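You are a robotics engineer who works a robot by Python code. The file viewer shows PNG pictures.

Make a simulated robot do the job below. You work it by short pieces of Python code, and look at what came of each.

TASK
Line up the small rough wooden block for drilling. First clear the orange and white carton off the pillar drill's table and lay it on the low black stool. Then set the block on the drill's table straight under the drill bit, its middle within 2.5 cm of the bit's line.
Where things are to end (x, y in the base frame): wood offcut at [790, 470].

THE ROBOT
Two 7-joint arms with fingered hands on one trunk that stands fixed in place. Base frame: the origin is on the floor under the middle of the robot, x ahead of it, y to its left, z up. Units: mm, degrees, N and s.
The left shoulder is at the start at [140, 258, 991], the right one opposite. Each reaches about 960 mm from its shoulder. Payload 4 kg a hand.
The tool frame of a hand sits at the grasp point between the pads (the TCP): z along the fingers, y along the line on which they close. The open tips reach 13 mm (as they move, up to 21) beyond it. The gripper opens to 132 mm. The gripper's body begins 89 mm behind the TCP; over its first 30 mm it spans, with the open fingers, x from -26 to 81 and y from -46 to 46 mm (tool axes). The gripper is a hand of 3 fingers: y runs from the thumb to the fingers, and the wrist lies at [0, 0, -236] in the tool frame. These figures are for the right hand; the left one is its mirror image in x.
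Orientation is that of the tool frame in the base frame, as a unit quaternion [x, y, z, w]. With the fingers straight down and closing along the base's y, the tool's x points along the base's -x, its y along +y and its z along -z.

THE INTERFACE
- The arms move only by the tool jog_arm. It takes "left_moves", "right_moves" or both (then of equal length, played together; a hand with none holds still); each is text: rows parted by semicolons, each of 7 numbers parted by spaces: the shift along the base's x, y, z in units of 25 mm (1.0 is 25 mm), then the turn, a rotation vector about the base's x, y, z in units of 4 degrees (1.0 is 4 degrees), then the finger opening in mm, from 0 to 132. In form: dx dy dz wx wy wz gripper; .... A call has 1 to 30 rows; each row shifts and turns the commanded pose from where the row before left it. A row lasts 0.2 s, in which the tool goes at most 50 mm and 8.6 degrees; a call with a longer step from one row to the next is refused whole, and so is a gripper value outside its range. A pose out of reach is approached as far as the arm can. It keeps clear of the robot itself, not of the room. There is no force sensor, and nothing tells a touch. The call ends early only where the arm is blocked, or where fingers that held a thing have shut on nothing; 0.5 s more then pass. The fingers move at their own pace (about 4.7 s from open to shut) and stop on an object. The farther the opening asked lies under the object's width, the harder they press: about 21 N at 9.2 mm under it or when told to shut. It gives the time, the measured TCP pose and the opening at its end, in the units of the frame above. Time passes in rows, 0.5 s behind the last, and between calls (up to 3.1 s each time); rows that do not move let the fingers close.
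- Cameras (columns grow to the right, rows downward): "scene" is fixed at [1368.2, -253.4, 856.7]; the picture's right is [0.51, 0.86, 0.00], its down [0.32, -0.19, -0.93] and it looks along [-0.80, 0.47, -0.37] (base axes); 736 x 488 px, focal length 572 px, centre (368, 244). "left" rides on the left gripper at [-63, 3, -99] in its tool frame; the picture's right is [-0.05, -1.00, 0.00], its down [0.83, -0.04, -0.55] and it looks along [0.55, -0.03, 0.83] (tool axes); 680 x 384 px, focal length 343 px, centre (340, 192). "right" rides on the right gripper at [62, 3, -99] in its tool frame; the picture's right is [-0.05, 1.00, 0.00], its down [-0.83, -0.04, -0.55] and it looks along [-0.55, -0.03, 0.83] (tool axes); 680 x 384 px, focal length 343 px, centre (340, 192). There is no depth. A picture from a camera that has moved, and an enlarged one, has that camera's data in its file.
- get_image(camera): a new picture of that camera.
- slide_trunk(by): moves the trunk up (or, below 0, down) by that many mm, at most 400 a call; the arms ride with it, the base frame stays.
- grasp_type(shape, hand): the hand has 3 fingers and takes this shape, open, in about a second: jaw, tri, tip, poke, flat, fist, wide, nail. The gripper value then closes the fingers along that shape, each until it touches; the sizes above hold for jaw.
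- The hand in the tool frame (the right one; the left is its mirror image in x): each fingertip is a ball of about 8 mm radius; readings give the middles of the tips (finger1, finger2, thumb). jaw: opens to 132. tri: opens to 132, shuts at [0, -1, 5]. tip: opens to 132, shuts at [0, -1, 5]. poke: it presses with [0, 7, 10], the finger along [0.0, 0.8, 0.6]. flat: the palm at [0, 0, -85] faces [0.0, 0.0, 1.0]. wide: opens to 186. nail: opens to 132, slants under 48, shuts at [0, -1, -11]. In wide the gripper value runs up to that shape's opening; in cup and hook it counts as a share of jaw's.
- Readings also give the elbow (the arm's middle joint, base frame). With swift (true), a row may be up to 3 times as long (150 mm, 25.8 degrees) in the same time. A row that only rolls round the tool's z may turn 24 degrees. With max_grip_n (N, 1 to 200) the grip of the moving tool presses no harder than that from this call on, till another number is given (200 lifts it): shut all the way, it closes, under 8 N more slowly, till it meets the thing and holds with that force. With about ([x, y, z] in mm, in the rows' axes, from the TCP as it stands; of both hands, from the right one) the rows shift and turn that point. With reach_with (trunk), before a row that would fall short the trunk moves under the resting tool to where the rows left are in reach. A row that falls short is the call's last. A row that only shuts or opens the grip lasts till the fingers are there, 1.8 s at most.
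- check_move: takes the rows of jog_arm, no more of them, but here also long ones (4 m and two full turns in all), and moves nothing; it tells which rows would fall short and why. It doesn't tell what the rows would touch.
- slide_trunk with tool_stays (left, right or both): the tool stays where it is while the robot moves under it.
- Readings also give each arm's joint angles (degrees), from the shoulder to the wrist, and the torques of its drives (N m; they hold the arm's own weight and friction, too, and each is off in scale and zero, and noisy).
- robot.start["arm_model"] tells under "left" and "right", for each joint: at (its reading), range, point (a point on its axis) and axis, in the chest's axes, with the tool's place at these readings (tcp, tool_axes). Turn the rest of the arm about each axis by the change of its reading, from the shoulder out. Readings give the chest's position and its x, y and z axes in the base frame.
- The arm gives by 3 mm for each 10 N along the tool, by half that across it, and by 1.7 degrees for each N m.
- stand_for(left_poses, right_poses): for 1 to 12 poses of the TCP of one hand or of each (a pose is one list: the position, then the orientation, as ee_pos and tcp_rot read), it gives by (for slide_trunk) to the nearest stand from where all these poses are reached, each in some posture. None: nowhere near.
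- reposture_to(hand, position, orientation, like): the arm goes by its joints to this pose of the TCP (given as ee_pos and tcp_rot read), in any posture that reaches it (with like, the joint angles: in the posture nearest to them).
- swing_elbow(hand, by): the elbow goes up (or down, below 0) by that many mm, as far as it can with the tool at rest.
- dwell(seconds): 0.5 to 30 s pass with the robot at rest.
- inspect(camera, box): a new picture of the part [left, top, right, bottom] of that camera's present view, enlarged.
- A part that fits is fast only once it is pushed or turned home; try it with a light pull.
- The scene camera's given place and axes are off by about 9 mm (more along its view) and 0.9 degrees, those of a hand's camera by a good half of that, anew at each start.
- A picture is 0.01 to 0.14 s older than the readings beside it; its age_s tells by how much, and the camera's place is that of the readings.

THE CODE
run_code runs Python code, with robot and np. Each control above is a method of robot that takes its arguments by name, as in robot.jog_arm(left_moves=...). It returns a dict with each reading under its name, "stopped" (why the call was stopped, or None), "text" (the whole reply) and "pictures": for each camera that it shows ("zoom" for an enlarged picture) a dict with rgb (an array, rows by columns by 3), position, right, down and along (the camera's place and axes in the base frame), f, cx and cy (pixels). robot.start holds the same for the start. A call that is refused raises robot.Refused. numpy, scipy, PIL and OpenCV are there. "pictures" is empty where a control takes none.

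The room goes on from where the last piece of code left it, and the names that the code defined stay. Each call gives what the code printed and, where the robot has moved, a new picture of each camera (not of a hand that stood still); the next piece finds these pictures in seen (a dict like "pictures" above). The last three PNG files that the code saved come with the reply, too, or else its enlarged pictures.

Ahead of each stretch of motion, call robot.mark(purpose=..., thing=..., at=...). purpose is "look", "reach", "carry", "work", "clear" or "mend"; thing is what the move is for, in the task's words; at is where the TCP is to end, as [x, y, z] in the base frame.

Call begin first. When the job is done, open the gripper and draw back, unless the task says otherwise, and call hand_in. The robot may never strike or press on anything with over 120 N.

Request:
begin()

```text
The code runs in /workdir/runs/start0.
time_s: 0.0
left_ee_pos: [473.8, 351.5, 793.2]
left_tcp_rot: [0.0, 1.0, 0.0, -0.001]
left_width: 131.8
left_shape: jaw
left_fingertips: [[-11.5, 73.5, 5.6], [11.3, 73.8, 5.0], [0.4, -75.6, 5.0]]
left_joint angles: [50.9, 81.0, -17.1, 122.8, -91.2, 103.0, -53.9]
left_joint torques: [10.09, 11.07, 9.07, 0.79, 0.85, -0.22, -0.11]
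left_elbow: [196.4, 591.5, 950.7]
right_ee_pos: [665.9, -124.6, 711.3]
right_tcp_rot: [0.001, 1.0, -0.001, 0.0]
right_width: 131.8
right_shape: jaw
right_fingertips: [[11.9, 74.3, 5.7], [-11.9, 74.3, 4.5], [-0.4, -75.2, 4.4]]
right_joint angles: [75.7, 24.4, -51.1, 102.7, 58.1, -114.4, -30.8]
right_joint torques: [20.74, 0.21, 8.79, 5.96, -0.92, 0.11, 0.19]
right_elbow: [402.3, -374.9, 811.9]
trunk travel left (down, up): [-60.0, 402.0]
chest position: [109.9, 1.3, 1005.2]
chest axes: [[0.9152, -0.0005, -0.4031], [0.0, 1.0, -0.0012], [0.4031, 0.0011, 0.9152]]
at 0 s; pictures: scene, right, left
```

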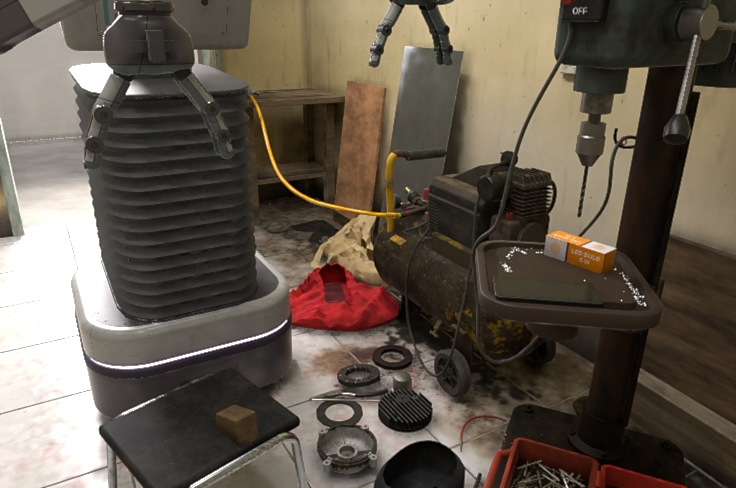

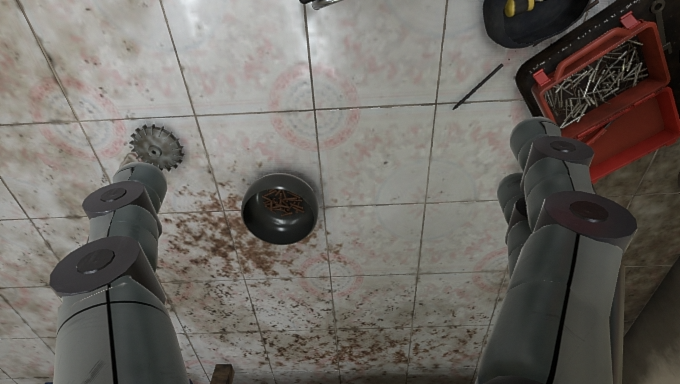

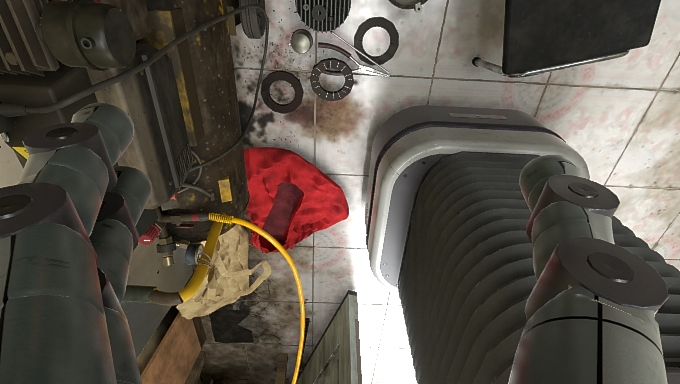

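```python
import json
from PIL import Image
s=robot.start
for k,v in s.items():
    if k not in('pictures','text'): print(k,v)
for c,p in s['pictures'].items():
    print(c,{k:v for k,v in p.items() if k!='rgb'})
r1=robot.inspect(camera='scene',box=[470,170,680,340])
r2=robot.inspect(camera='scene',box=[90,350,320,488])
r3=robot.inspect(camera='scene',box=[470,0,736,250])
for i,r in enumerate([r1,r2,r3]):
    p=r['pictures']['zoom']; print({k:v for k,v in p.items() if k!='rgb'},p['rgb'].shape)
    Image.fromarray(p['rgb']).save(f'z{i}.png')
```

```text
stopped None
time_s 0.0
left_ee_pos [473.8, 351.5, 793.2]
left_tcp_rot [0.0, 1.0, 0.0, -0.001]
left_width 131.8
left_shape jaw
left_fingertips [[-11.5, 73.5, 5.6], [11.3, 73.8, 5.0], [0.4, -75.6, 5.0]]
left_joint angles [50.9, 81.0, -17.1, 122.8, -91.2, 103.0, -53.9]
left_joint torques [10.09, 11.07, 9.07, 0.79, 0.85, -0.22, -0.11]
left_elbow [196.4, 591.5, 950.7]
right_ee_pos [665.9, -124.6, 711.3]
right_tcp_rot [0.001, 1.0, -0.001, 0.0]
right_width 131.8
right_shape jaw
right_fingertips [[11.9, 74.3, 5.7], [-11.9, 74.3, 4.5], [-0.4, -75.2, 4.4]]
right_joint angles [75.7, 24.4, -51.1, 102.7, 58.1, -114.4, -30.8]
right_joint torques [20.74, 0.21, 8.79, 5.96, -0.92, 0.11, 0.19]
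right_elbow [402.3, -374.9, 811.9]
trunk travel left (down, up) [-60.0, 402.0]
chest position [109.9, 1.3, 1005.2]
chest axes [[0.9152, -0.0005, -0.4031], [0.0, 1.0, -0.0012], [0.4031, 0.0011, 0.9152]]
arm_model {'left': {'at': [50.87, 81.03, -17.07, 122.82, -91.16, 103.03, -53.91], 'range': [[-66.0, 170.0], [-23.0, 147.0], [-147.0, 147.0], [2.0, 144.0], [-164.0, 164.0], [-115.0, 115.0], [-172.0, 172.0]], 'point': [[33.9, 183.4, -0.6], [33.9, 257.0, -0.5], [46.2, 357.6, -10.3], [101.0, 591.0, -15.5], [193.1, 548.0, 54.2], [317.0, 350.0, 171.6], [339.4, 350.1, 121.4]], 'axis': [[0.0005, -1.0, -0.0011], [0.6265, -0.0006, 0.7794], [-0.121, -0.9879, 0.0966], [0.5521, -0.1478, -0.8206], [-0.6276, 0.5742, -0.5257], [0.5376, 0.8081, 0.2408], [-0.4071, -0.0013, 0.9134]], 'slides': [False, False, False, False, False, False, False], 'tcp': [413.2, 350.3, -44.3], 'tool_axes': [[-0.9134, -0.0001, -0.4071], [-0.0006, 1.0, 0.0012], [0.4071, 0.0013, -0.9134]]}, 'right': {'at': [75.74, 24.4, -51.11, 102.71, 58.06, -114.4, -30.78], 'range': [[-66.0, 170.0], [-23.0, 147.0], [-147.0, 147.0], [2.0, 144.0], [-164.0, 164.0], [-115.0, 115.0], [-172.0, 172.0]], 'point': [[34.1, -185.9, -1.0], [34.1, -259.4, -1.1], [124.2, -301.4, -23.4], [349.0, -377.1, -58.8], [410.0, -291.7, 5.8], [526.1, -127.1, 172.5], [548.6, -127.1, 122.2]], 'axis': [[0.0005, -1.0, -0.0011], [-0.2406, 0.001, -0.9706], [0.8841, -0.4124, -0.2196], [-0.0642, -0.5727, 0.8172], [0.2569, 0.7818, 0.5681], [0.7844, -0.5121, 0.3501], [0.4081, 0.0009, -0.913]], 'slides': [False, False, False, False, False, False, False], 'tcp': [622.6, -126.9, -43.3], 'tool_axes': [[-0.913, 0.0004, -0.4081], [-0.0001, 1.0, 0.001], [0.4081, 0.0009, -0.913]]}}
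scene {'position': array([1368.2, -253.4,  856.7]), 'right': array([0.5065, 0.8623, 0.    ]), 'down': array([ 0.3187, -0.1872, -0.9292]), 'along': array([-0.8012,  0.4706, -0.3696]), 'f': 572.2, 'cx': 368.0, 'cy': 244.0, 'age_s': 0.036}
right {'position': array([ 604.5, -122.3,  809.9]), 'right': array([ 0.0528,  0.9986, -0.001 ]), 'down': array([ 0.8306, -0.0433,  0.5552]), 'along': array([ 0.5544, -0.0302, -0.8317]), 'f': 342.9, 'cx': 340.0, 'cy': 192.0, 'age_s': 0.022}
left {'position': array([535.1, 355.9, 892.5]), 'right': array([ 0.0504, -0.9987,  0.0025]), 'down': array([-0.8304, -0.0404,  0.5556]), 'along': array([-0.5548, -0.0301, -0.8314]), 'f': 342.9, 'cx': 340.0, 'cy': 192.0, 'age_s': 0.037}
{'position': array([1368.2, -253.4,  856.7]), 'right': array([0.5065, 0.8623, 0.    ]), 'down': array([ 0.3187, -0.1872, -0.9292]), 'along': array([-0.8012,  0.4706, -0.3696]), 'f': 1642.5, 'cx': -226.2, 'cy': 212.4, 'age_s': 0.036} (488, 736, 3)
{'position': array([1368.2, -253.4,  856.7]), 'right': array([0.5065, 0.8623, 0.    ]), 'down': array([ 0.3187, -0.1872, -0.9292]), 'along': array([-0.8012,  0.4706, -0.3696]), 'f': 1831.0, 'cx': 889.6, 'cy': -292.8, 'age_s': 0.036} (488, 736, 3)
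{'position': array([1368.2, -253.4,  856.7]), 'right': array([0.5065, 0.8623, 0.    ]), 'down': array([ 0.3187, -0.1872, -0.9292]), 'along': array([-0.8012,  0.4706, -0.3696]), 'f': 1116.9, 'cx': 17.7, 'cy': 476.3, 'age_s': 0.036} (488, 736, 3)
at 0 s; pictures: z0.png, z1.png, z2.png
```

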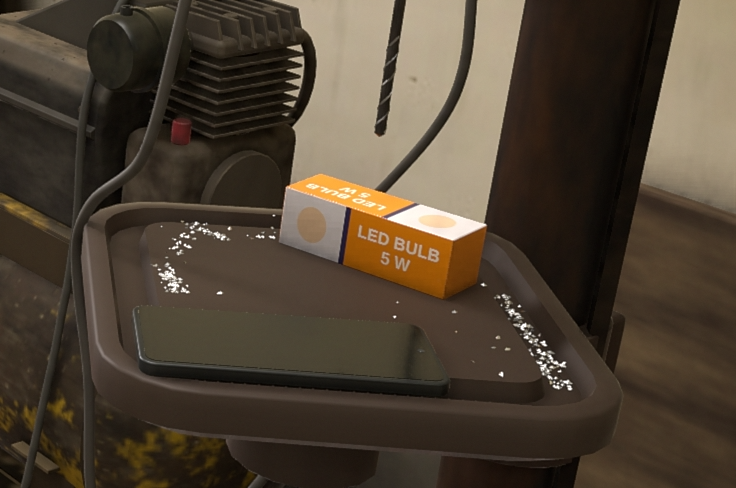

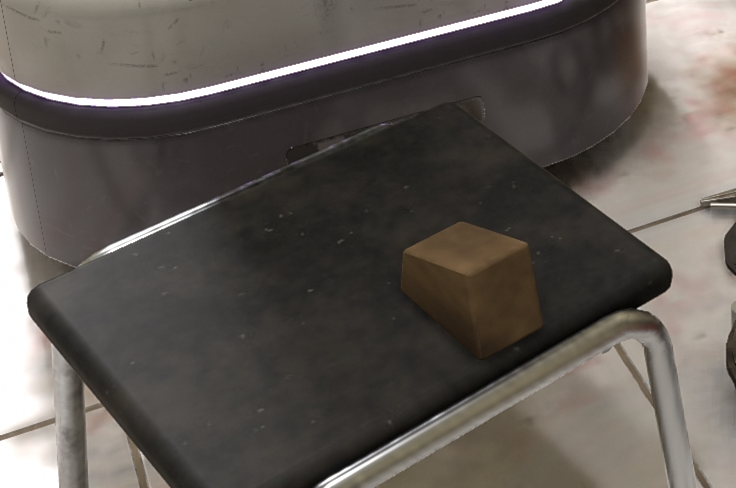

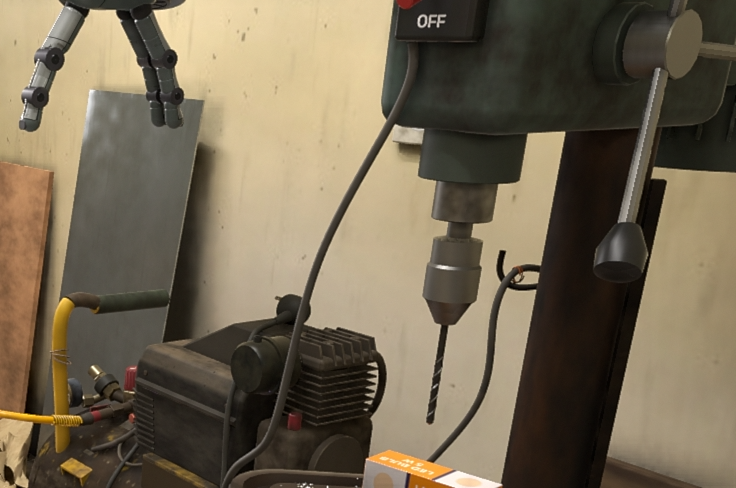

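```python
from scipy.spatial.transform import Rotation as Rot
def ray(p,u,v):
    d=p['along']+p['right']*(u-p['cx'])/p['f']+p['down']*(v-p['cy'])/p['f']
    return np.array(p['position'],float),d/np.linalg.norm(d)
def atz(p,u,v,z):
    o,d=ray(p,u,v); return o+d*(z-o[2])/d[2]
def proj(p,X):
    d=np.array(X,float)-p['position']; z=d@p['along']
    return np.array([p['cx']+p['f']*(d@p['right'])/z,p['cy']+p['f']*(d@p['down'])/z])
def tri(*obs):
    A=np.zeros((3,3));b=np.zeros(3);R=[]
    for p,u,v in obs:
        o,d=ray(p,u,v);M=np.eye(3)-np.outer(d,d);A+=M;b+=M@o;R.append((o,M))
    X=np.linalg.solve(A,b)
    return X,[round(float(np.linalg.norm(M@(X-o))),1) for o,M in R]
np.set_printoptions(precision=1,suppress=True)
S=s['pictures']['scene'];L0=s['pictures']['left'];R0=s['pictures']['right']
Z0,Z1,Z2=[r['pictures']['zoom'] for r in (r1,r2,r3)]
o,d=ray(Z0,380,134)
for t in range(800,1100,25): print(t,o+d*t)
print('chuck')
o,d=ray(Z2,444,325)
for t in range(850,1000,25): print(t,o+d*t)
print('tips',proj(S,[473.8+12,351.5+74,788]),proj(S,[473.8,351.5-75,788]),proj(S,[665.9,-124.6-75,707]),proj(S,[665.9+12,-124.6+74,707]))
Image.fromarray(L0['rgb']).resize((1360,768),Image.LANCZOS).save('l.png')
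Image.fromarray(R0['rgb']).resize((1360,768),Image.LANCZOS).save('r.png')
Image.fromarray(S['rgb']).resize((1472,976),Image.LANCZOS).save('s.png')
```

```text
800 [896.2 344.8 612.8]
825 [881.5 363.4 605.2]
850 [866.7 382.1 597.6]
875 [852.  400.8 590. ]
900 [837.2 419.5 582.4]
925 [822.5 438.2 574.7]
950 [807.7 456.9 567.1]
975 [793.  475.6 559.5]
1000 [778.2 494.3 551.9]
1025 [763.5 513.  544.3]
1050 [748.8 531.7 536.6]
1075 [734.  550.4 529. ]
chuck
850 [855.3 396.6 664.7]
875 [840.2 415.7 659. ]
900 [825.1 434.9 653.4]
925 [810.  454.  647.7]
950 [794.9 473.1 642.1]
975 [779.8 492.2 636.4]
tips [443.3  56.6] [370.3  59.1] [ 92.9 159.7] [225.9 147.4]
at 0 s; pictures: l.png, r.png, s.png
```

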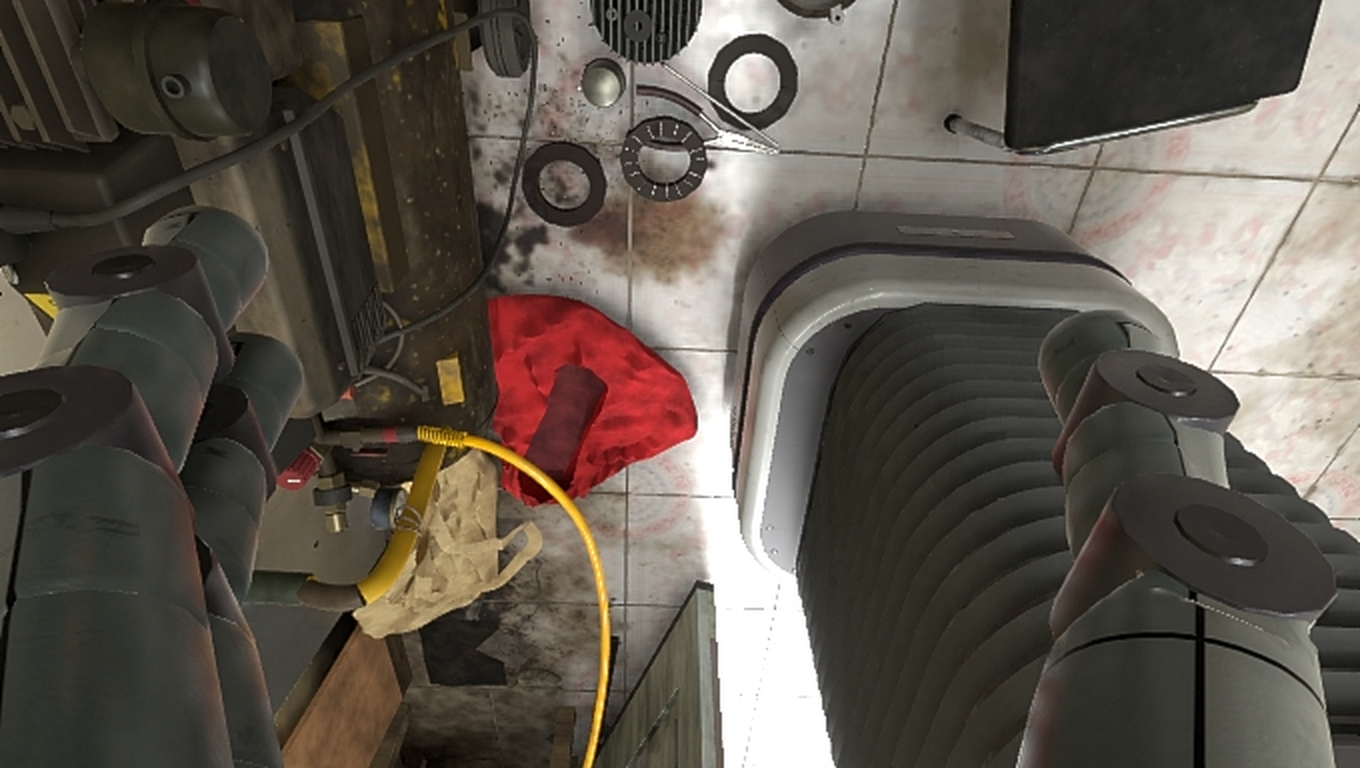

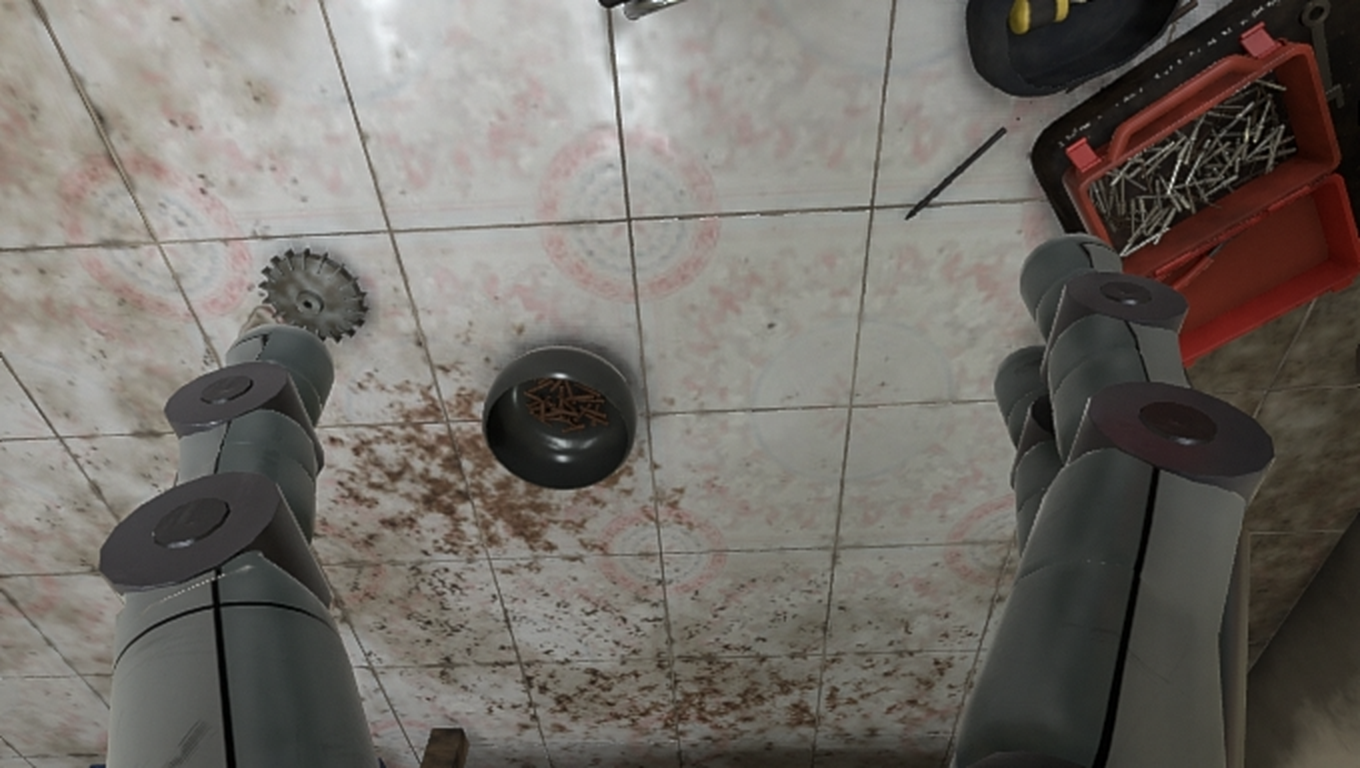

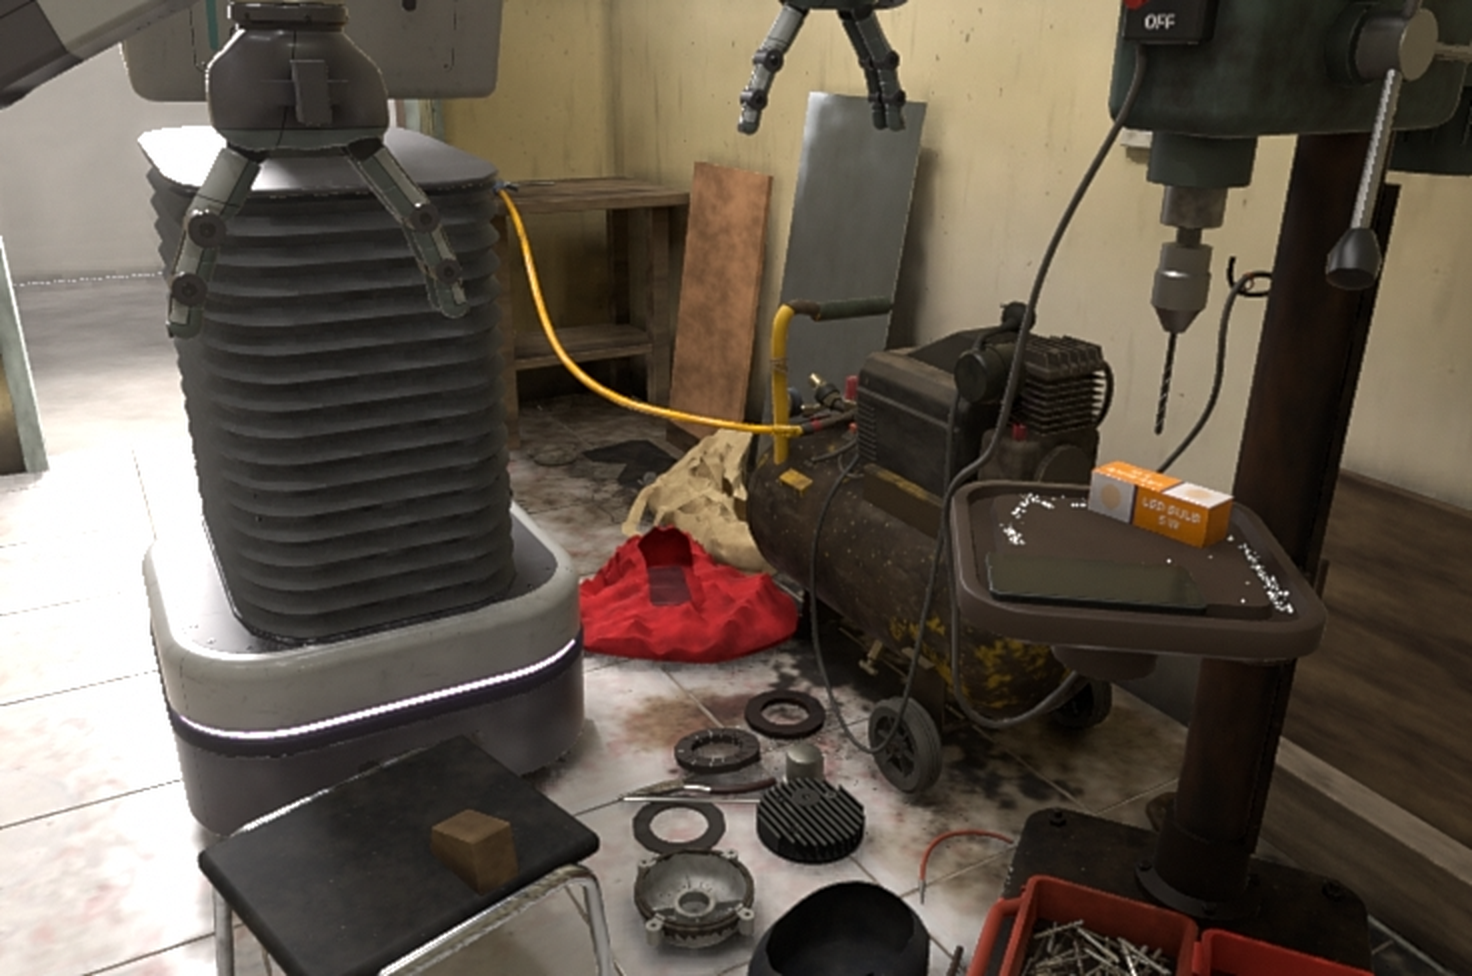

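```python
def zoom(cam,box,name=None):
    p=robot.inspect(camera=cam,box=box)['pictures']['zoom']
    if name: Image.fromarray(p['rgb']).save(name)
    return p
ZA=zoom('scene',[350,0,473,82],'a.png')
ZB=zoom('scene',[70,80,250,200],'b.png')
ZC=zoom('left',[450,0,680,130],'c.png')
for nm,Z in(('left',ZA),('right',ZB)):
    Rm=Rot.from_quat(s[nm+'_tcp_rot'])
    for t in s[nm+'_fingertips']:
        X=Rm.apply(t)+s[nm+'_ee_pos'];print(nm,X,proj(Z,X))
```

```text
left [485.3 425.  787.6] [555.  338.3]
left [462.5 425.3 788.2] [511.5 332. ]
left [473.4 275.9 788.2] [120.1 350.8]
right [654.1 -50.3 705.5] [614.1 264.8]
right [677.9 -50.3 706.7] [637.1 275. ]
right [ 666.1 -199.8  707.1] [ 94.3 324.1]
at 0 s; pictures: a.png, b.png, c.png
```

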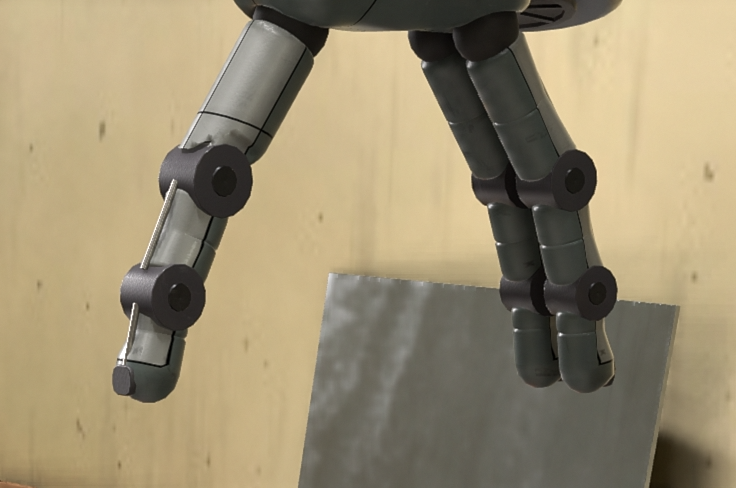

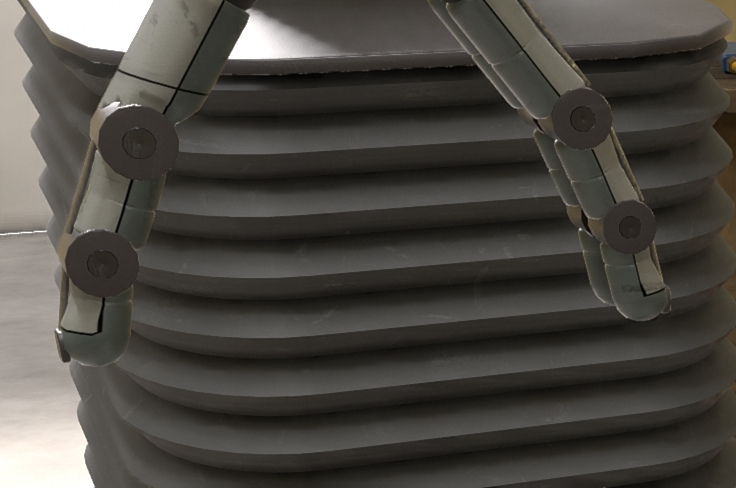

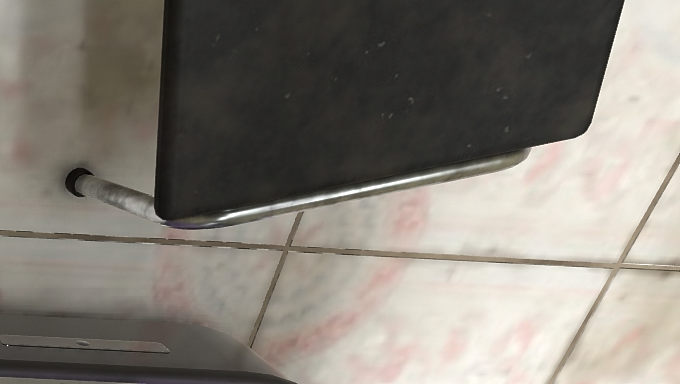

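```python
from scipy.optimize import least_squares
CORR={'scene':np.zeros(6),'left':np.zeros(6),'right':np.zeros(6)}
def cor(p,cam,c=None):
    c=CORR[cam] if c is None else c
    M=np.stack([p['right'],p['down'],p['along']],1)
    q=dict(p);q['position']=p['position']+M@c[:3]
    M2=M@Rot.from_rotvec(np.radians(c[3:])).as_matrix()
    q['right'],q['down'],q['along']=M2.T
    return q
KN=[] # cam,pic,uv,X,sigma px
def tips(r,nm):
    Rm=Rot.from_quat(r[nm+'_tcp_rot']);return [Rm.apply(t)+r[nm+'_ee_pos'] for t in r[nm+'_fingertips']]
for X,uv in zip(tips(s,'left'),[(585,367),(540,362),(152,376)]):KN.append(('scene',ZA,uv,X,4))
for X,uv in zip(tips(s,'right'),[(617,283),(641,294),(98,336)]):KN.append(('scene',ZB,uv,X,4))
ZD=zoom('scene',[300,330,480,450],'a.png')
ZE=zoom('left',[230,0,430,120],'b.png')
ZF=zoom('scene',[150,365,273,447],'c.png')
```

```text
at 0 s; pictures: a.png, b.png, c.png
```

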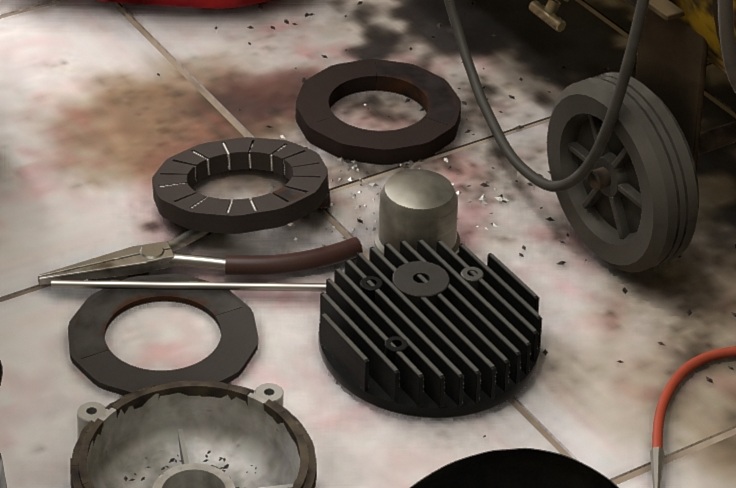

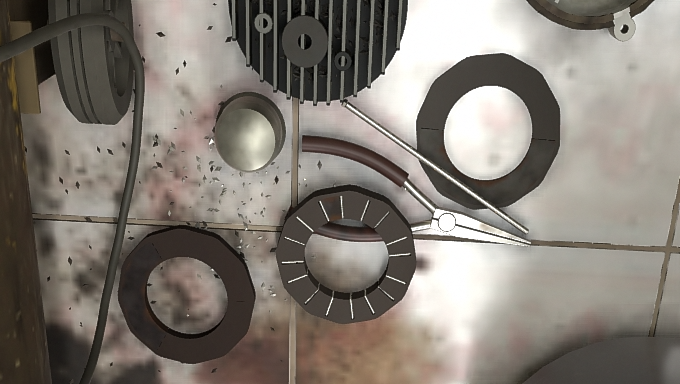

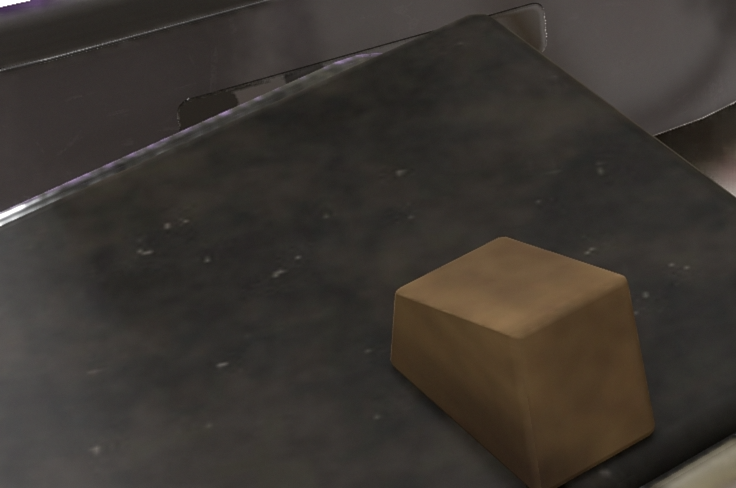

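```python
PT={} # name: dict(obs=[(cam,pic,uv,sig)], prior=(X,sig3))
def addpt(n,obs,prior=None): PT[n]=dict(obs=obs,prior=prior)
for n,a,b,pr in [('hs',(421,277),(305,41),None),('h1',(472,273),(263,22),None),('h2',(371,283),(343,61),None),('lug',(92,411),(625,29),None),('ring',(163,333),(488,133),([0,0,4],[1e5,1e5,3])),('ring2',(378,102),(186,298),None)]:
    addpt(n,[('scene',ZD,a,2),('left',ZE,b,2)],pr)
addpt('bit',[('scene',Z0,(380,134),2)],([790,470,560],[5,5,1e4]))
addpt('chuck',[('scene',Z2,(444,325),2)],([790,470,640],[5,5,1e4]))
addpt('st1',[('scene',ZF,(478,17),10),('left',ZC,(163,216),5)])
addpt('st2',[('scene',Z1,(32,293),6),('left',ZC,(586,134),5)])
def BA(verbose=True):
    names=list(PT);x0=[np.concatenate([CORR[c] for c in('scene','left','right')])]
    for n in names:
        P=PT[n]
        x0.append(tri(*[(cor(p,c),*uv) for c,p,uv,_ in P['obs']])[0] if len(P['obs'])>1 else np.array(P['prior'][0],float))
    def f(x):
        C={'scene':x[:6],'left':x[6:12],'right':x[12:18]};r=[]
        r+=list(C['scene']/[5,5,8,.55,.55,.55]);r+=list(C['left']/[3,3,4,.3,.3,.3]);r+=list(C['right']/[3,3,4,.3,.3,.3])
        for c,p,uv,X,sg in KN:r+=list((proj(cor(p,c,C[c]),X)-uv)/sg)
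        for i,n in enumerate(names):
            X=x[18+3*i:21+3*i]
            for c,p,uv,sg in PT[n]['obs']:r+=list((proj(cor(p,c,C[c]),X)-uv)/sg)
            if PT[n]['prior']:r+=list((X-PT[n]['prior'][0])/PT[n]['prior'][1])
        return np.array(r)
    so=least_squares(f,np.concatenate(x0),loss='soft_l1');x=so.x
    CORR.update(scene=x[:6],left=x[6:12],right=x[12:18])
    for i,n in enumerate(names):
        PT[n]['X']=x[18+3*i:21+3*i]
        if verbose:print(n,PT[n]['X'],[proj(cor(p,c),PT[n]['X'])-uv for c,p,uv,_ in PT[n]['obs']])
    if verbose:
        print({k:np.round(v,2).tolist() for k,v in CORR.items()});print([proj(cor(p,c),X)-uv for c,p,uv,X,_ in KN])
BA()
ZG=zoom('scene',[520,205,643,287],'a.png')
```

```text
hs [438.1 390.   29.6] [array([0., 0.]), array([0., 0.])]
h1 [448.  419.2  28.4] [array([0.4, 0. ]), array([0.4, 0.2])]
h2 [426.7 363.   27.8] [array([-0.1, -0. ]), array([-0.1, -0. ])]
lug [458.4 169.5  37.7] [array([-0.5, -0.1]), array([-0.5, -0.4])]
ring [380.6 251.9   3.3] [array([ 0.3, -0.1]), array([0.4, 0.1])]
ring2 [245.3 482.8  11. ] [array([0.3, 0. ]), array([0.3, 0.2])]
bit [788.8 469.  573.8] [array([0.1, 0. ])]
chuck [788.2 468.6 654.5] [array([0.3, 0. ])]
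st1 [368.2  10.1 194.5] [array([3.5, 1.9]), array([1.4, 1.4])]
st2 [ 435.8 -242.8  197.1] [array([-2. , -1.5]), array([-1.3, -1.6])]
{'scene': [0.8, -7.81, 6.37, 0.08, -0.21, -0.85], 'left': [1.57, 0.11, 1.19, -0.08, 0.34, -0.04], 'right': [-0.0, 0.0, -0.0, 0.0, -0.0, -0.0]}
[array([-1.1,  1.8]), array([ 0.2, -0.4]), array([-6.1,  0.5]), array([ 4.1, -1.5]), array([ 3. , -1.3]), array([-2.2,  0.5])]
at 0 s; pictures: a.png
```

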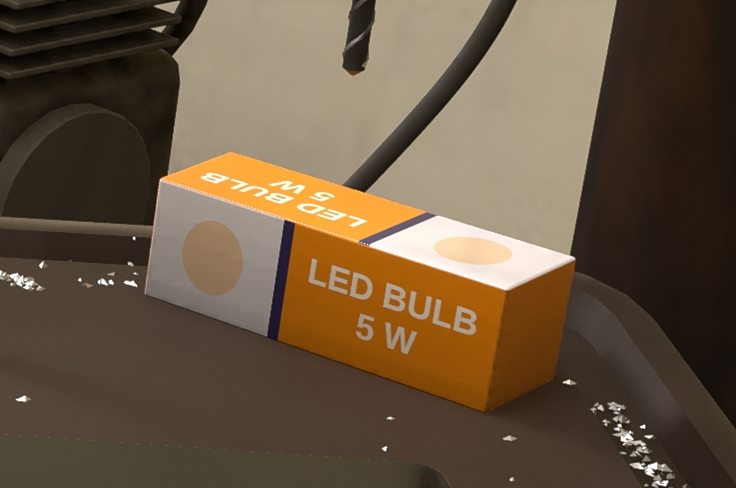

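```python
cZ0=cor(Z0,'scene');cZG=cor(ZG,'scene');cZ1=cor(Z1,'scene');cS=cor(S,'scene');cZ2=cor(Z2,'scene')
for z in(470,480,490,500,510,520):
    print('z',z)
    T=np.array([atz(cZ0,*uv,z) for uv in[(85,203),(500,225),(640,435),(95,395)]]);print(' table',T[:,:2].tolist().__len__(),T[:,:2].round().tolist(),T.mean(0),np.linalg.norm(T-np.roll(T,1,0),axis=1))
    B=np.array([atz(cZG,*uv,z) for uv in[(146,294),(487,411),(555,378)]]);print(' carton',B[:,:2].round().tolist(),np.linalg.norm(np.diff(B,axis=0),axis=1),(B[0]+B[2])/2)
    P=np.array([atz(cZ0,*uv,z+8) for uv in[(131,304),(420,321),(452,384),(138,363)]]);print(' phone',P[:,:2].round().tolist(),np.linalg.norm(P-np.roll(P,1,0),axis=1))
print('stool',[atz(cZ1,*uv,197) for uv in[(25,293),(455,100),(678,268),(300,488),(175,488)]])
print('block',[atz(cZ1,*uv,197) for uv in[(401,288),(481,360),(543,326)]])
for h in(30,35,40,45,50):print(h,[atz(cZ1,*uv,197+h) for uv in[(403,251),(470,277),(528,243),(462,221)]])
print('col base',atz(cS,598,440,40),atz(cS,598,440,60))
```

```text
z 470
 table 4 [[589.0, 439.0], [746.0, 651.0], [962.0, 475.0], [802.0, 267.0]] [774.9 458.3 470. ] [273.5 264.2 278.5 262.7]
 carton [[700.0, 503.0], [807.0, 524.0], [801.0, 560.0]] [109.4  36.7] [750.2 531.5 470. ]
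 phone [[739.0, 346.0], [832.0, 472.0], [891.0, 425.0], [797.0, 300.0]] [ 73.9 156.5  75.5 156.7]
z 480
 table 4 [[609.0, 422.0], [762.0, 628.0], [973.0, 457.0], [816.0, 254.0]] [789.9 440.3 480. ] [266.5 257.4 271.4 256. ]
 carton [[716.0, 484.0], [821.0, 504.0], [815.0, 539.0]] [106.6  35.8] [765.8 511.6 480. ]
 phone [[755.0, 330.0], [846.0, 453.0], [903.0, 407.0], [811.0, 286.0]] [ 72.  152.4  73.5 152.6]
z 490
 table 4 [[628.0, 404.0], [778.0, 605.0], [983.0, 439.0], [830.0, 241.0]] [804.8 422.3 490. ] [259.5 250.7 264.2 249.3]
 carton [[733.0, 465.0], [835.0, 484.0], [829.0, 519.0]] [103.8  34.9] [781.4 491.7 490. ]
 phone [[771.0, 315.0], [860.0, 434.0], [916.0, 390.0], [826.0, 271.0]] [ 70.1 148.3  71.6 148.5]
z 500
 table 4 [[648.0, 386.0], [793.0, 582.0], [993.0, 420.0], [845.0, 228.0]] [819.8 404.2 500. ] [252.6 243.9 257.1 242.6]
 carton [[750.0, 445.0], [849.0, 465.0], [844.0, 498.0]] [101.   33.9] [797.  471.7 500. ]
 phone [[788.0, 299.0], [873.0, 415.0], [928.0, 372.0], [841.0, 257.0]] [ 68.1 144.2  69.6 144.5]
z 510
 table 4 [[668.0, 369.0], [809.0, 559.0], [1003.0, 402.0], [859.0, 215.0]] [834.8 386.2 510. ] [245.6 237.2 250.  235.9]
 carton [[767.0, 426.0], [864.0, 445.0], [858.0, 477.0]] [98.2 33. ] [812.6 451.8 510. ]
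 phone [[804.0, 284.0], [887.0, 397.0], [940.0, 355.0], [855.0, 243.0]] [ 66.2 140.1  67.6 140.4]
z 520
 table 4 [[688.0, 351.0], [825.0, 536.0], [1013.0, 383.0], [873.0, 202.0]] [849.7 368.1 520. ] [238.6 230.4 242.9 229.1]
 carton [[784.0, 407.0], [878.0, 425.0], [872.0, 457.0]] [95.4 32. ] [828.2 431.9 520. ]
 phone [[820.0, 268.0], [901.0, 378.0], [952.0, 337.0], [870.0, 228.0]] [ 64.3 136.1  65.7 136.3]
stool [array([ 435.7, -245.4,  197. ]), array([368.5,  13.5, 197. ]), array([587.6,  71. , 197. ]), array([ 647.3, -149.2,  197. ]), array([ 618.7, -200.4,  197. ])]
block [array([529.8, -67.4, 197. ]), array([605.2, -47.3, 197. ]), array([596.2, -10.5, 197. ])]
30 [array([538.4, -66.2, 227. ]), array([576.3, -41.6, 227. ]), array([564.3,  -5.6, 227. ]), array([528.9, -30.8, 227. ])]
35 [array([544.9, -67.6, 232. ]), array([582.4, -43.2, 232. ]), array([570.6,  -7.6, 232. ]), array([535.4, -32.5, 232. ])]
40 [array([551.4, -69.1, 237. ]), array([588.6, -44.9, 237. ]), array([576.9,  -9.5, 237. ]), array([542. , -34.2, 237. ])]
45 [array([557.9, -70.5, 242. ]), array([594.8, -46.5, 242. ]), array([583.2, -11.4, 242. ]), array([548.5, -35.9, 242. ])]
50 [array([564.3, -71.9, 247. ]), array([601. , -48.1, 247. ]), array([589.5, -13.3, 247. ]), array([555.1, -37.7, 247. ])]
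col base [768.4 663.7  40. ] [782.8 641.5  60. ]
at 0 s; pictures: none, as the robot has not moved
```

```python
def ori(yaw,pitch,roll=0):
    a,b=np.radians([yaw,pitch]);z=np.array([np.cos(b)*np.cos(a),np.cos(b)*np.sin(a),-np.sin(b)]);y=np.array([-np.sin(a),np.cos(a),0]);
    return Rot.from_matrix(np.stack([np.cross(y,z),y,z],1))*Rot.from_rotvec([0,0,np.radians(roll)])
def pose(p,R): return [float(v) for v in p]+[float(v) for v in R.as_quat()]
for pit in(25,35,45,55):
    for nm,p,y in(('carton',[775,470,515],11),('stool',[500,-140,215],11),('stool2',[450,-20,215],11),('block',[568,-38,218],15)):
        r=robot.stand_for(left_poses=[pose(p,ori(y,pit))]);print(pit,nm,r['text'][:200].replace('\n',' | '))
print(tri((cS,483,187),(cor(L0,'left'),120,40)))
print('base',[atz(cS,*uv,50) for uv in[(517,404),(683,444),(500,450)]])
```

```text
25 carton by: 0.0
25 stool by: None
25 stool2 by: None
25 block by: None
35 carton by: 0.0
35 stool by: None
35 stool2 by: None
35 block by: None
45 carton by: 0.0
45 stool by: None
45 stool2 by: None
45 block by: None
55 carton by: 0.0
55 stool by: None
55 stool2 by: 0.0
55 block by: None
(array([458.5, 562.7, 526.7]), [1.7, 1.7])
base [array([604.2, 589.2,  50. ]), array([869.8, 797.3,  50. ]), array([698.5, 453.3,  50. ])]
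at 0 s; pictures: scene
```

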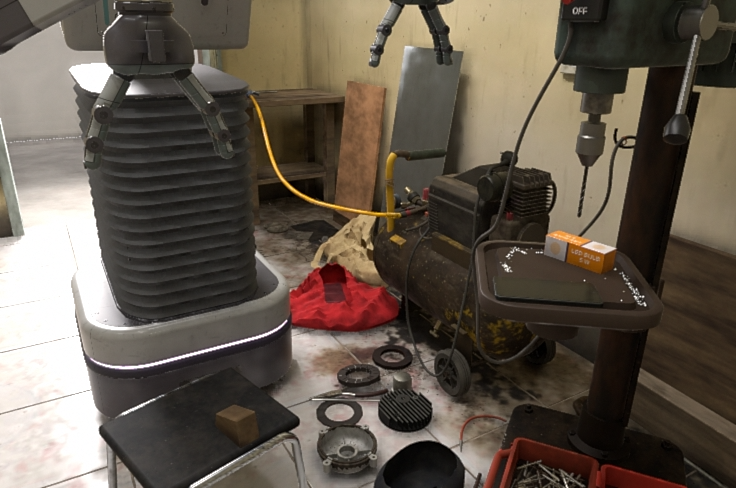

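```python
import time
t0=time.time()
def sf(hand,p,R):
    r=robot.stand_for(**{hand+'_poses':[pose(p,R)]});return r.get('by')
for hand in('left','right'):
  for yaw in(15,-75,105,195):
    print(hand,'block yaw',yaw,[(pit,sf(hand,[568,-38,220],ori(yaw,pit)),sf(hand,[568,-38,220],ori(yaw,pit,180))) for pit in(30,40,50,60,70,80,90)])
print(time.time()-t0)
```

```text
left block yaw 15 [(30, None, None), (40, None, None), (50, None, None), (60, None, None), (70, None, None), (80, None, None), (90, None, None)]
left block yaw -75 [(30, None, None), (40, None, None), (50, None, None), (60, None, None), (70, None, None), (80, None, None), (90, None, None)]
left block yaw 105 [(30, None, None), (40, None, None), (50, None, None), (60, None, None), (70, None, None), (80, None, None), (90, None, None)]
left block yaw 195 [(30, None, None), (40, None, None), (50, None, None), (60, None, None), (70, None, None), (80, None, None), (90, None, None)]
right block yaw 15 [(30, None, None), (40, None, None), (50, 0.0, None), (60, 0.0, 0.0), (70, 0.0, 0.0), (80, None, None), (90, None, None)]
right block yaw -75 [(30, None, None), (40, None, None), (50, None, None), (60, None, None), (70, None, None), (80, None, None), (90, None, None)]
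right block yaw 105 [(30, None, None), (40, None, None), (50, None, None), (60, None, None), (70, None, None), (80, None, None), (90, None, None)]
right block yaw 195 [(30, None, None), (40, None, None), (50, None, None), (60, None, None), (70, None, None), (80, None, None), (90, None, None)]
12.793774127960205
at 0 s; pictures: scene
```

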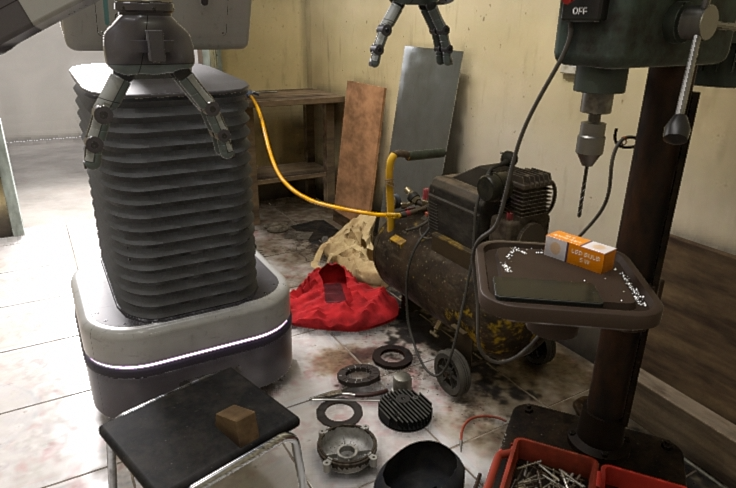

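```python
AM=s['arm_model']
def chest(r): return np.array(r['chest position']),np.array(r['chest axes']).T
def fk(hand,q,ch,full=False):
    m=AM[hand];R=np.eye(3);t=np.zeros(3);pts=[]
    for i in range(7):
        p=np.array(m['point'][i]);a=np.array(m['axis'][i]);a=a/np.linalg.norm(a)
        pts.append(ch[0]+ch[1]@(R@p+t))
        Ri=Rot.from_rotvec(a*np.radians(q[i]-m['at'][i])).as_matrix()
        t=t+R@(p-Ri@p);R=R@Ri
    P=ch[0]+ch[1]@(R@np.array(m['tcp'])+t);O=ch[1]@R@np.array(m['tool_axes']).T
    return (P,O,pts) if full else (P,O)
ch0=chest(s)
P,O,pts=fk('left',s['left_joint angles'],ch0,True);print(P,O,np.array(pts))
def ik(hand,p,R,ch,q0,w=0.02):
    rg=np.array(AM[hand]['range']);q0=np.clip(q0,rg[:,0]+2.1,rg[:,1]-2.1)
    def f(q):
        P,O=fk(hand,q,ch);return np.r_[P-p,3*np.degrees(Rot.from_matrix(O@R.as_matrix().T).as_rotvec()),w*(q-q0)]
    so=least_squares(f,q0,bounds=(rg[:,0]+2,rg[:,1]-2),max_nfev=60);return so.x,np.linalg.norm(so.fun[:3]),np.linalg.norm(so.fun[3:6])/3
def row(dp,dR,g): return ' '.join('%.4f'%v for v in list(np.array(dp)/25)+list(np.degrees(dR.as_rotvec())/4))+' %.1f'%g
def cur(r,h='left'): return np.array(r[h+'_ee_pos']),Rot.from_quat(r[h+'_tcp_rot'])
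p0,Q0=cur(s)
for yaw,pit in((15,45),(15,55),(15,65),(0,55),(-30,55),(-75,55)):
    R=ori(yaw,pit);p=np.array([568,-38,220])
    print(yaw,pit,ik('left',p,R,ch0,s['left_joint angles']))
    print(robot.check_move(left_moves=row(p-p0,R*Q0.inv(),80))['text'])
```

```text
[470.5 351.3 797.6] [[-1. -0.  0.]
 [-0.  1. -0.]
 [-0. -0. -1.]] [[ 140.7  184.7  990.8]
 [ 140.7  258.3  990.8]
 [ 148.1  358.9  976.7]
 [ 196.2  592.2  949.4]
 [ 308.6  549.2  976.2]
 [ 469.3  351.3 1034. ]
 [ 469.6  351.4  979. ]]
15 45 (array([  60. ,  -21. , -127.5,   17.8, -162. ,   44.2,   32.2]), np.float64(15.77184055584213), np.float64(5.011984653689232))
left hand would fall short: row 1 (row 1: joint 5 at its end (1 is at the shoulder); short by 25.0 mm and 2.0 degrees; the last pose is in reach with the trunk moved by -50.0 mm; with reach_with the robot looks for a place from which the rows are in reach)
left fingertips at the last pose, as now bent (base frame): [[560.0, 37.0, 227.0], [543.0, 33.0, 210.0], [589.0, -109.0, 220.0]]
15 55 (array([  59.1,  -21. , -110.3,   12.1, -162. ,   38.8,   16.3]), np.float64(7.898536329746556), np.float64(2.1490518977911255))
left hand would fall short: row 1 (row 1: joint 5 at its end (1 is at the shoulder); short by 11.0 mm and 1.0 degrees; the last pose is in reach with the trunk moved by -50.0 mm; with reach_with the robot looks for a place from which the rows are in reach)
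left fingertips at the last pose, as now bent (base frame): [[560.0, 37.0, 225.0], [541.0, 32.0, 211.0], [589.0, -110.0, 219.0]]
15 65 (array([  59.3,  -20.6,  -87.3,    7.3, -162. ,   35. ,   -4.8]), np.float64(4.498822798779855), np.float64(1.089582720036925))
left hand would fall short: row 1 (row 1: joint 5 at its end (1 is at the shoulder); short by 5.0 mm and 0.0 degrees; the last pose is in reach with the trunk moved by -50.0 mm; with reach_with the robot looks for a place from which the rows are in reach)
left fingertips at the last pose, as now bent (base frame): [[561.0, 37.0, 223.0], [540.0, 32.0, 213.0], [588.0, -110.0, 219.0]]
0 55 (array([  61.5,  -16.3, -117.7,   20.7, -162. ,   35.2,   12.1]), np.float64(0.07293266823306889), np.float64(0.027166354432037073))
every row is in reach
left fingertips at the last pose, as now bent (base frame): [[580.0, 36.0, 225.0], [560.0, 36.0, 211.0], [569.0, -113.0, 219.0]]
-30 55 (array([  72.3,  -12.1, -143.1,   35.9, -162. ,   20.2,   16.1]), np.float64(0.1272834913330698), np.float64(0.19430002629945))
every row is in reach
left fingertips at the last pose, as now bent (base frame): [[615.0, 20.0, 225.0], [598.0, 30.0, 211.0], [532.0, -104.0, 219.0]]
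-75 55 (array([  51.4,    2. ,  -70.1,   25.2,  -90.4,   23.7, -170. ]), np.float64(12.01479261057644), np.float64(5.815434116658744))
left hand would fall short: row 1 (row 1: joint 7 at its end (1 is at the shoulder); short by 29.0 mm and 3.0 degrees; another posture of the arm reaches the last pose; with reach_with the robot looks for a place from which the rows are in reach)
left fingertips at the last pose, as now bent (base frame): [[642.0, -31.0, 225.0], [637.0, -12.0, 211.0], [495.0, -59.0, 219.0]]
at 0 s; pictures: scene
```

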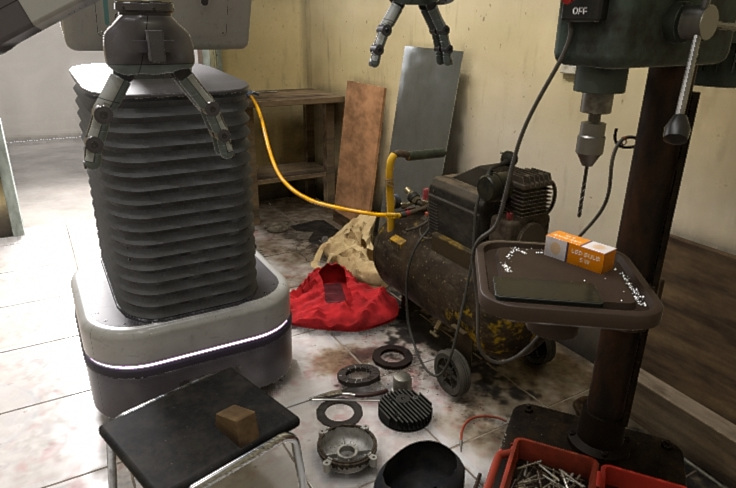

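```python
robot.mark(purpose='reach',thing='orange and white carton',at=[474,351,735])
r=robot.slide_trunk(by=-60);print(r['text'])
ch=chest(r);p0,Q0=cur(r)
for nm,p,yaw,pit in(('blk',[560,-40,218],15,30),('blk',[560,-40,218],15,35),('blk',[560,-40,218],15,40),('blk',[560,-40,218],15,45),('st',[500,-150,215],-30,30),('st',[500,-150,215],-30,35),('st',[500,-150,215],-30,40),('pre',[580,420,710],11,30),('carton',[770,480,512],11,35)):
    R=ori(yaw,pit);p=np.array(p)
    print(nm,yaw,pit,ik('left',p,R,ch,r['left_joint angles']))
    print('   ',robot.check_move(left_moves=row(p-p0,R*Q0.inv(),80))['text'].split('\n')[0])
```

```text
time_s: 1.3
left_ee_pos: [473.9, 352.4, 736.9]
left_tcp_rot: [0.0, 1.0, 0.0, -0.001]
left_width: 131.8
left_shape: jaw
left_fingertips: [[-11.5, 73.5, 5.6], [11.3, 73.8, 5.0], [0.4, -75.6, 5.0]]
left_joint angles: [51.9, 101.5, -14.3, 128.6, -77.3, 88.7, -55.0]
left_joint torques: [7.16, 11.26, 8.28, -2.08, 0.83, -0.28, -0.1]
left_elbow: [183.6, 592.1, 975.3]
right_ee_pos: [664.5, -125.4, 654.5]
right_tcp_rot: [0.001, 1.0, 0.001, 0.002]
right_width: 131.8
right_shape: jaw
right_fingertips: [[11.9, 74.3, 5.7], [-11.9, 74.3, 4.5], [-0.4, -75.2, 4.4]]
right_joint angles: [84.7, 29.1, -52.6, 111.8, 64.7, -115.6, -23.7]
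right_joint torques: [19.32, 0.67, 9.03, 4.87, -1.0, 0.15, 0.17]
right_elbow: [436.6, -398.7, 744.3]
trunk travel left (down, up): [0.0, 462.0]
chest position: [147.5, 0.5, 928.7]
chest axes: [[0.8569, -0.0006, -0.5155], [0.0001, 1.0, -0.0011], [0.5155, 0.0009, 0.8569]]
blk 15 30 (array([  75.4,  -21. , -141.1,   43.4, -162. ,   74.4,   48.8]), np.float64(7.004768734698212), np.float64(3.52764635664037))
    left hand would fall short: row 1 (row 1: joint 2, 5 at its end (1 is at the shoulder); short by 8.0 mm and 1.0 degrees; no clear posture reaches the last pose from here; it does with the tool turned by [-8.0, 9.0, -9.0] degrees about the base axes; with reach_with the robot looks for a place from which the rows are in reach)
blk 15 35 (array([  74.6,  -21. , -138.7,   41.5, -162. ,   72.8,   46.5]), np.float64(0.3800401560233922), np.float64(0.18907770893631579))
    every row is in reach
blk 15 40 (array([  77. ,  -17.2, -132.9,   46.8, -162. ,   71.2,   43. ]), np.float64(0.023956373152223914), np.float64(0.01833966292848065))
    every row is in reach
blk 15 45 (array([  78.3,  -13.1, -126.8,   51.1, -162. ,   69.3,   38.5]), np.float64(0.021570580144663454), np.float64(0.018409496507644004))
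    every row is in reach
st -30 30 (array([  25. ,   -7.4,  -39.1,   45.4, -141.1,  -19.6, -131. ]), np.float64(0.022481130724630406), np.float64(0.014836994783814101))
    left hand would fall short: row 1 (row 1: joint 3, 5 at its end (1 is at the shoulder); short by 205.0 mm and 20.0 degrees; no clear posture reaches the last pose from here; it does with the tool turned by [-6.0, 4.0, -13.0] degrees about the base axes; with reach_with the robot looks for a place from which the rows are in reach)
st -30 35 (array([  19.6,  -11.9,  -27.1,   51.1, -149.4,  -10.1, -135.7]), np.float64(0.01826279615413702), np.float64(0.01662247319582916))
    left hand would fall short: row 1 (row 1: joint 3, 5 at its end (1 is at the shoulder); short by 167.0 mm and 14.0 degrees; no clear posture reaches the last pose from here; it does with the tool turned by [-7.0, 4.0, -12.0] degrees about the base axes; with reach_with the robot looks for a place from which the rows are in reach)
st -30 40 (array([  15.2,  -18.2,  -15.9,   56.6, -162. ,   -0.8, -136. ]), np.float64(0.018873425517259776), np.float64(0.021457371070162407))
    left hand would fall short: row 1 (row 1: joint 3, 5 at its end (1 is at the shoulder); short by 109.0 mm and 10.0 degrees; another posture of the arm reaches the last pose; with reach_with the robot looks for a place from which the rows are in reach)
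pre 11 30 (array([ 168. ,  134.3, -132.7,  142. , -138.6,   57. ,  -61.6]), np.float64(5.02494538726974), np.float64(1.9096496057604992))
    every row is in reach
carton 11 35 (array([  39.5,   61.4,  -20.1,   93.9, -154. ,   35.7,  -46.1]), np.float64(0.008096941625188968), np.float64(0.008644419490687057))
    every row is in reach
at 1 s; pictures: scene, right, left
```

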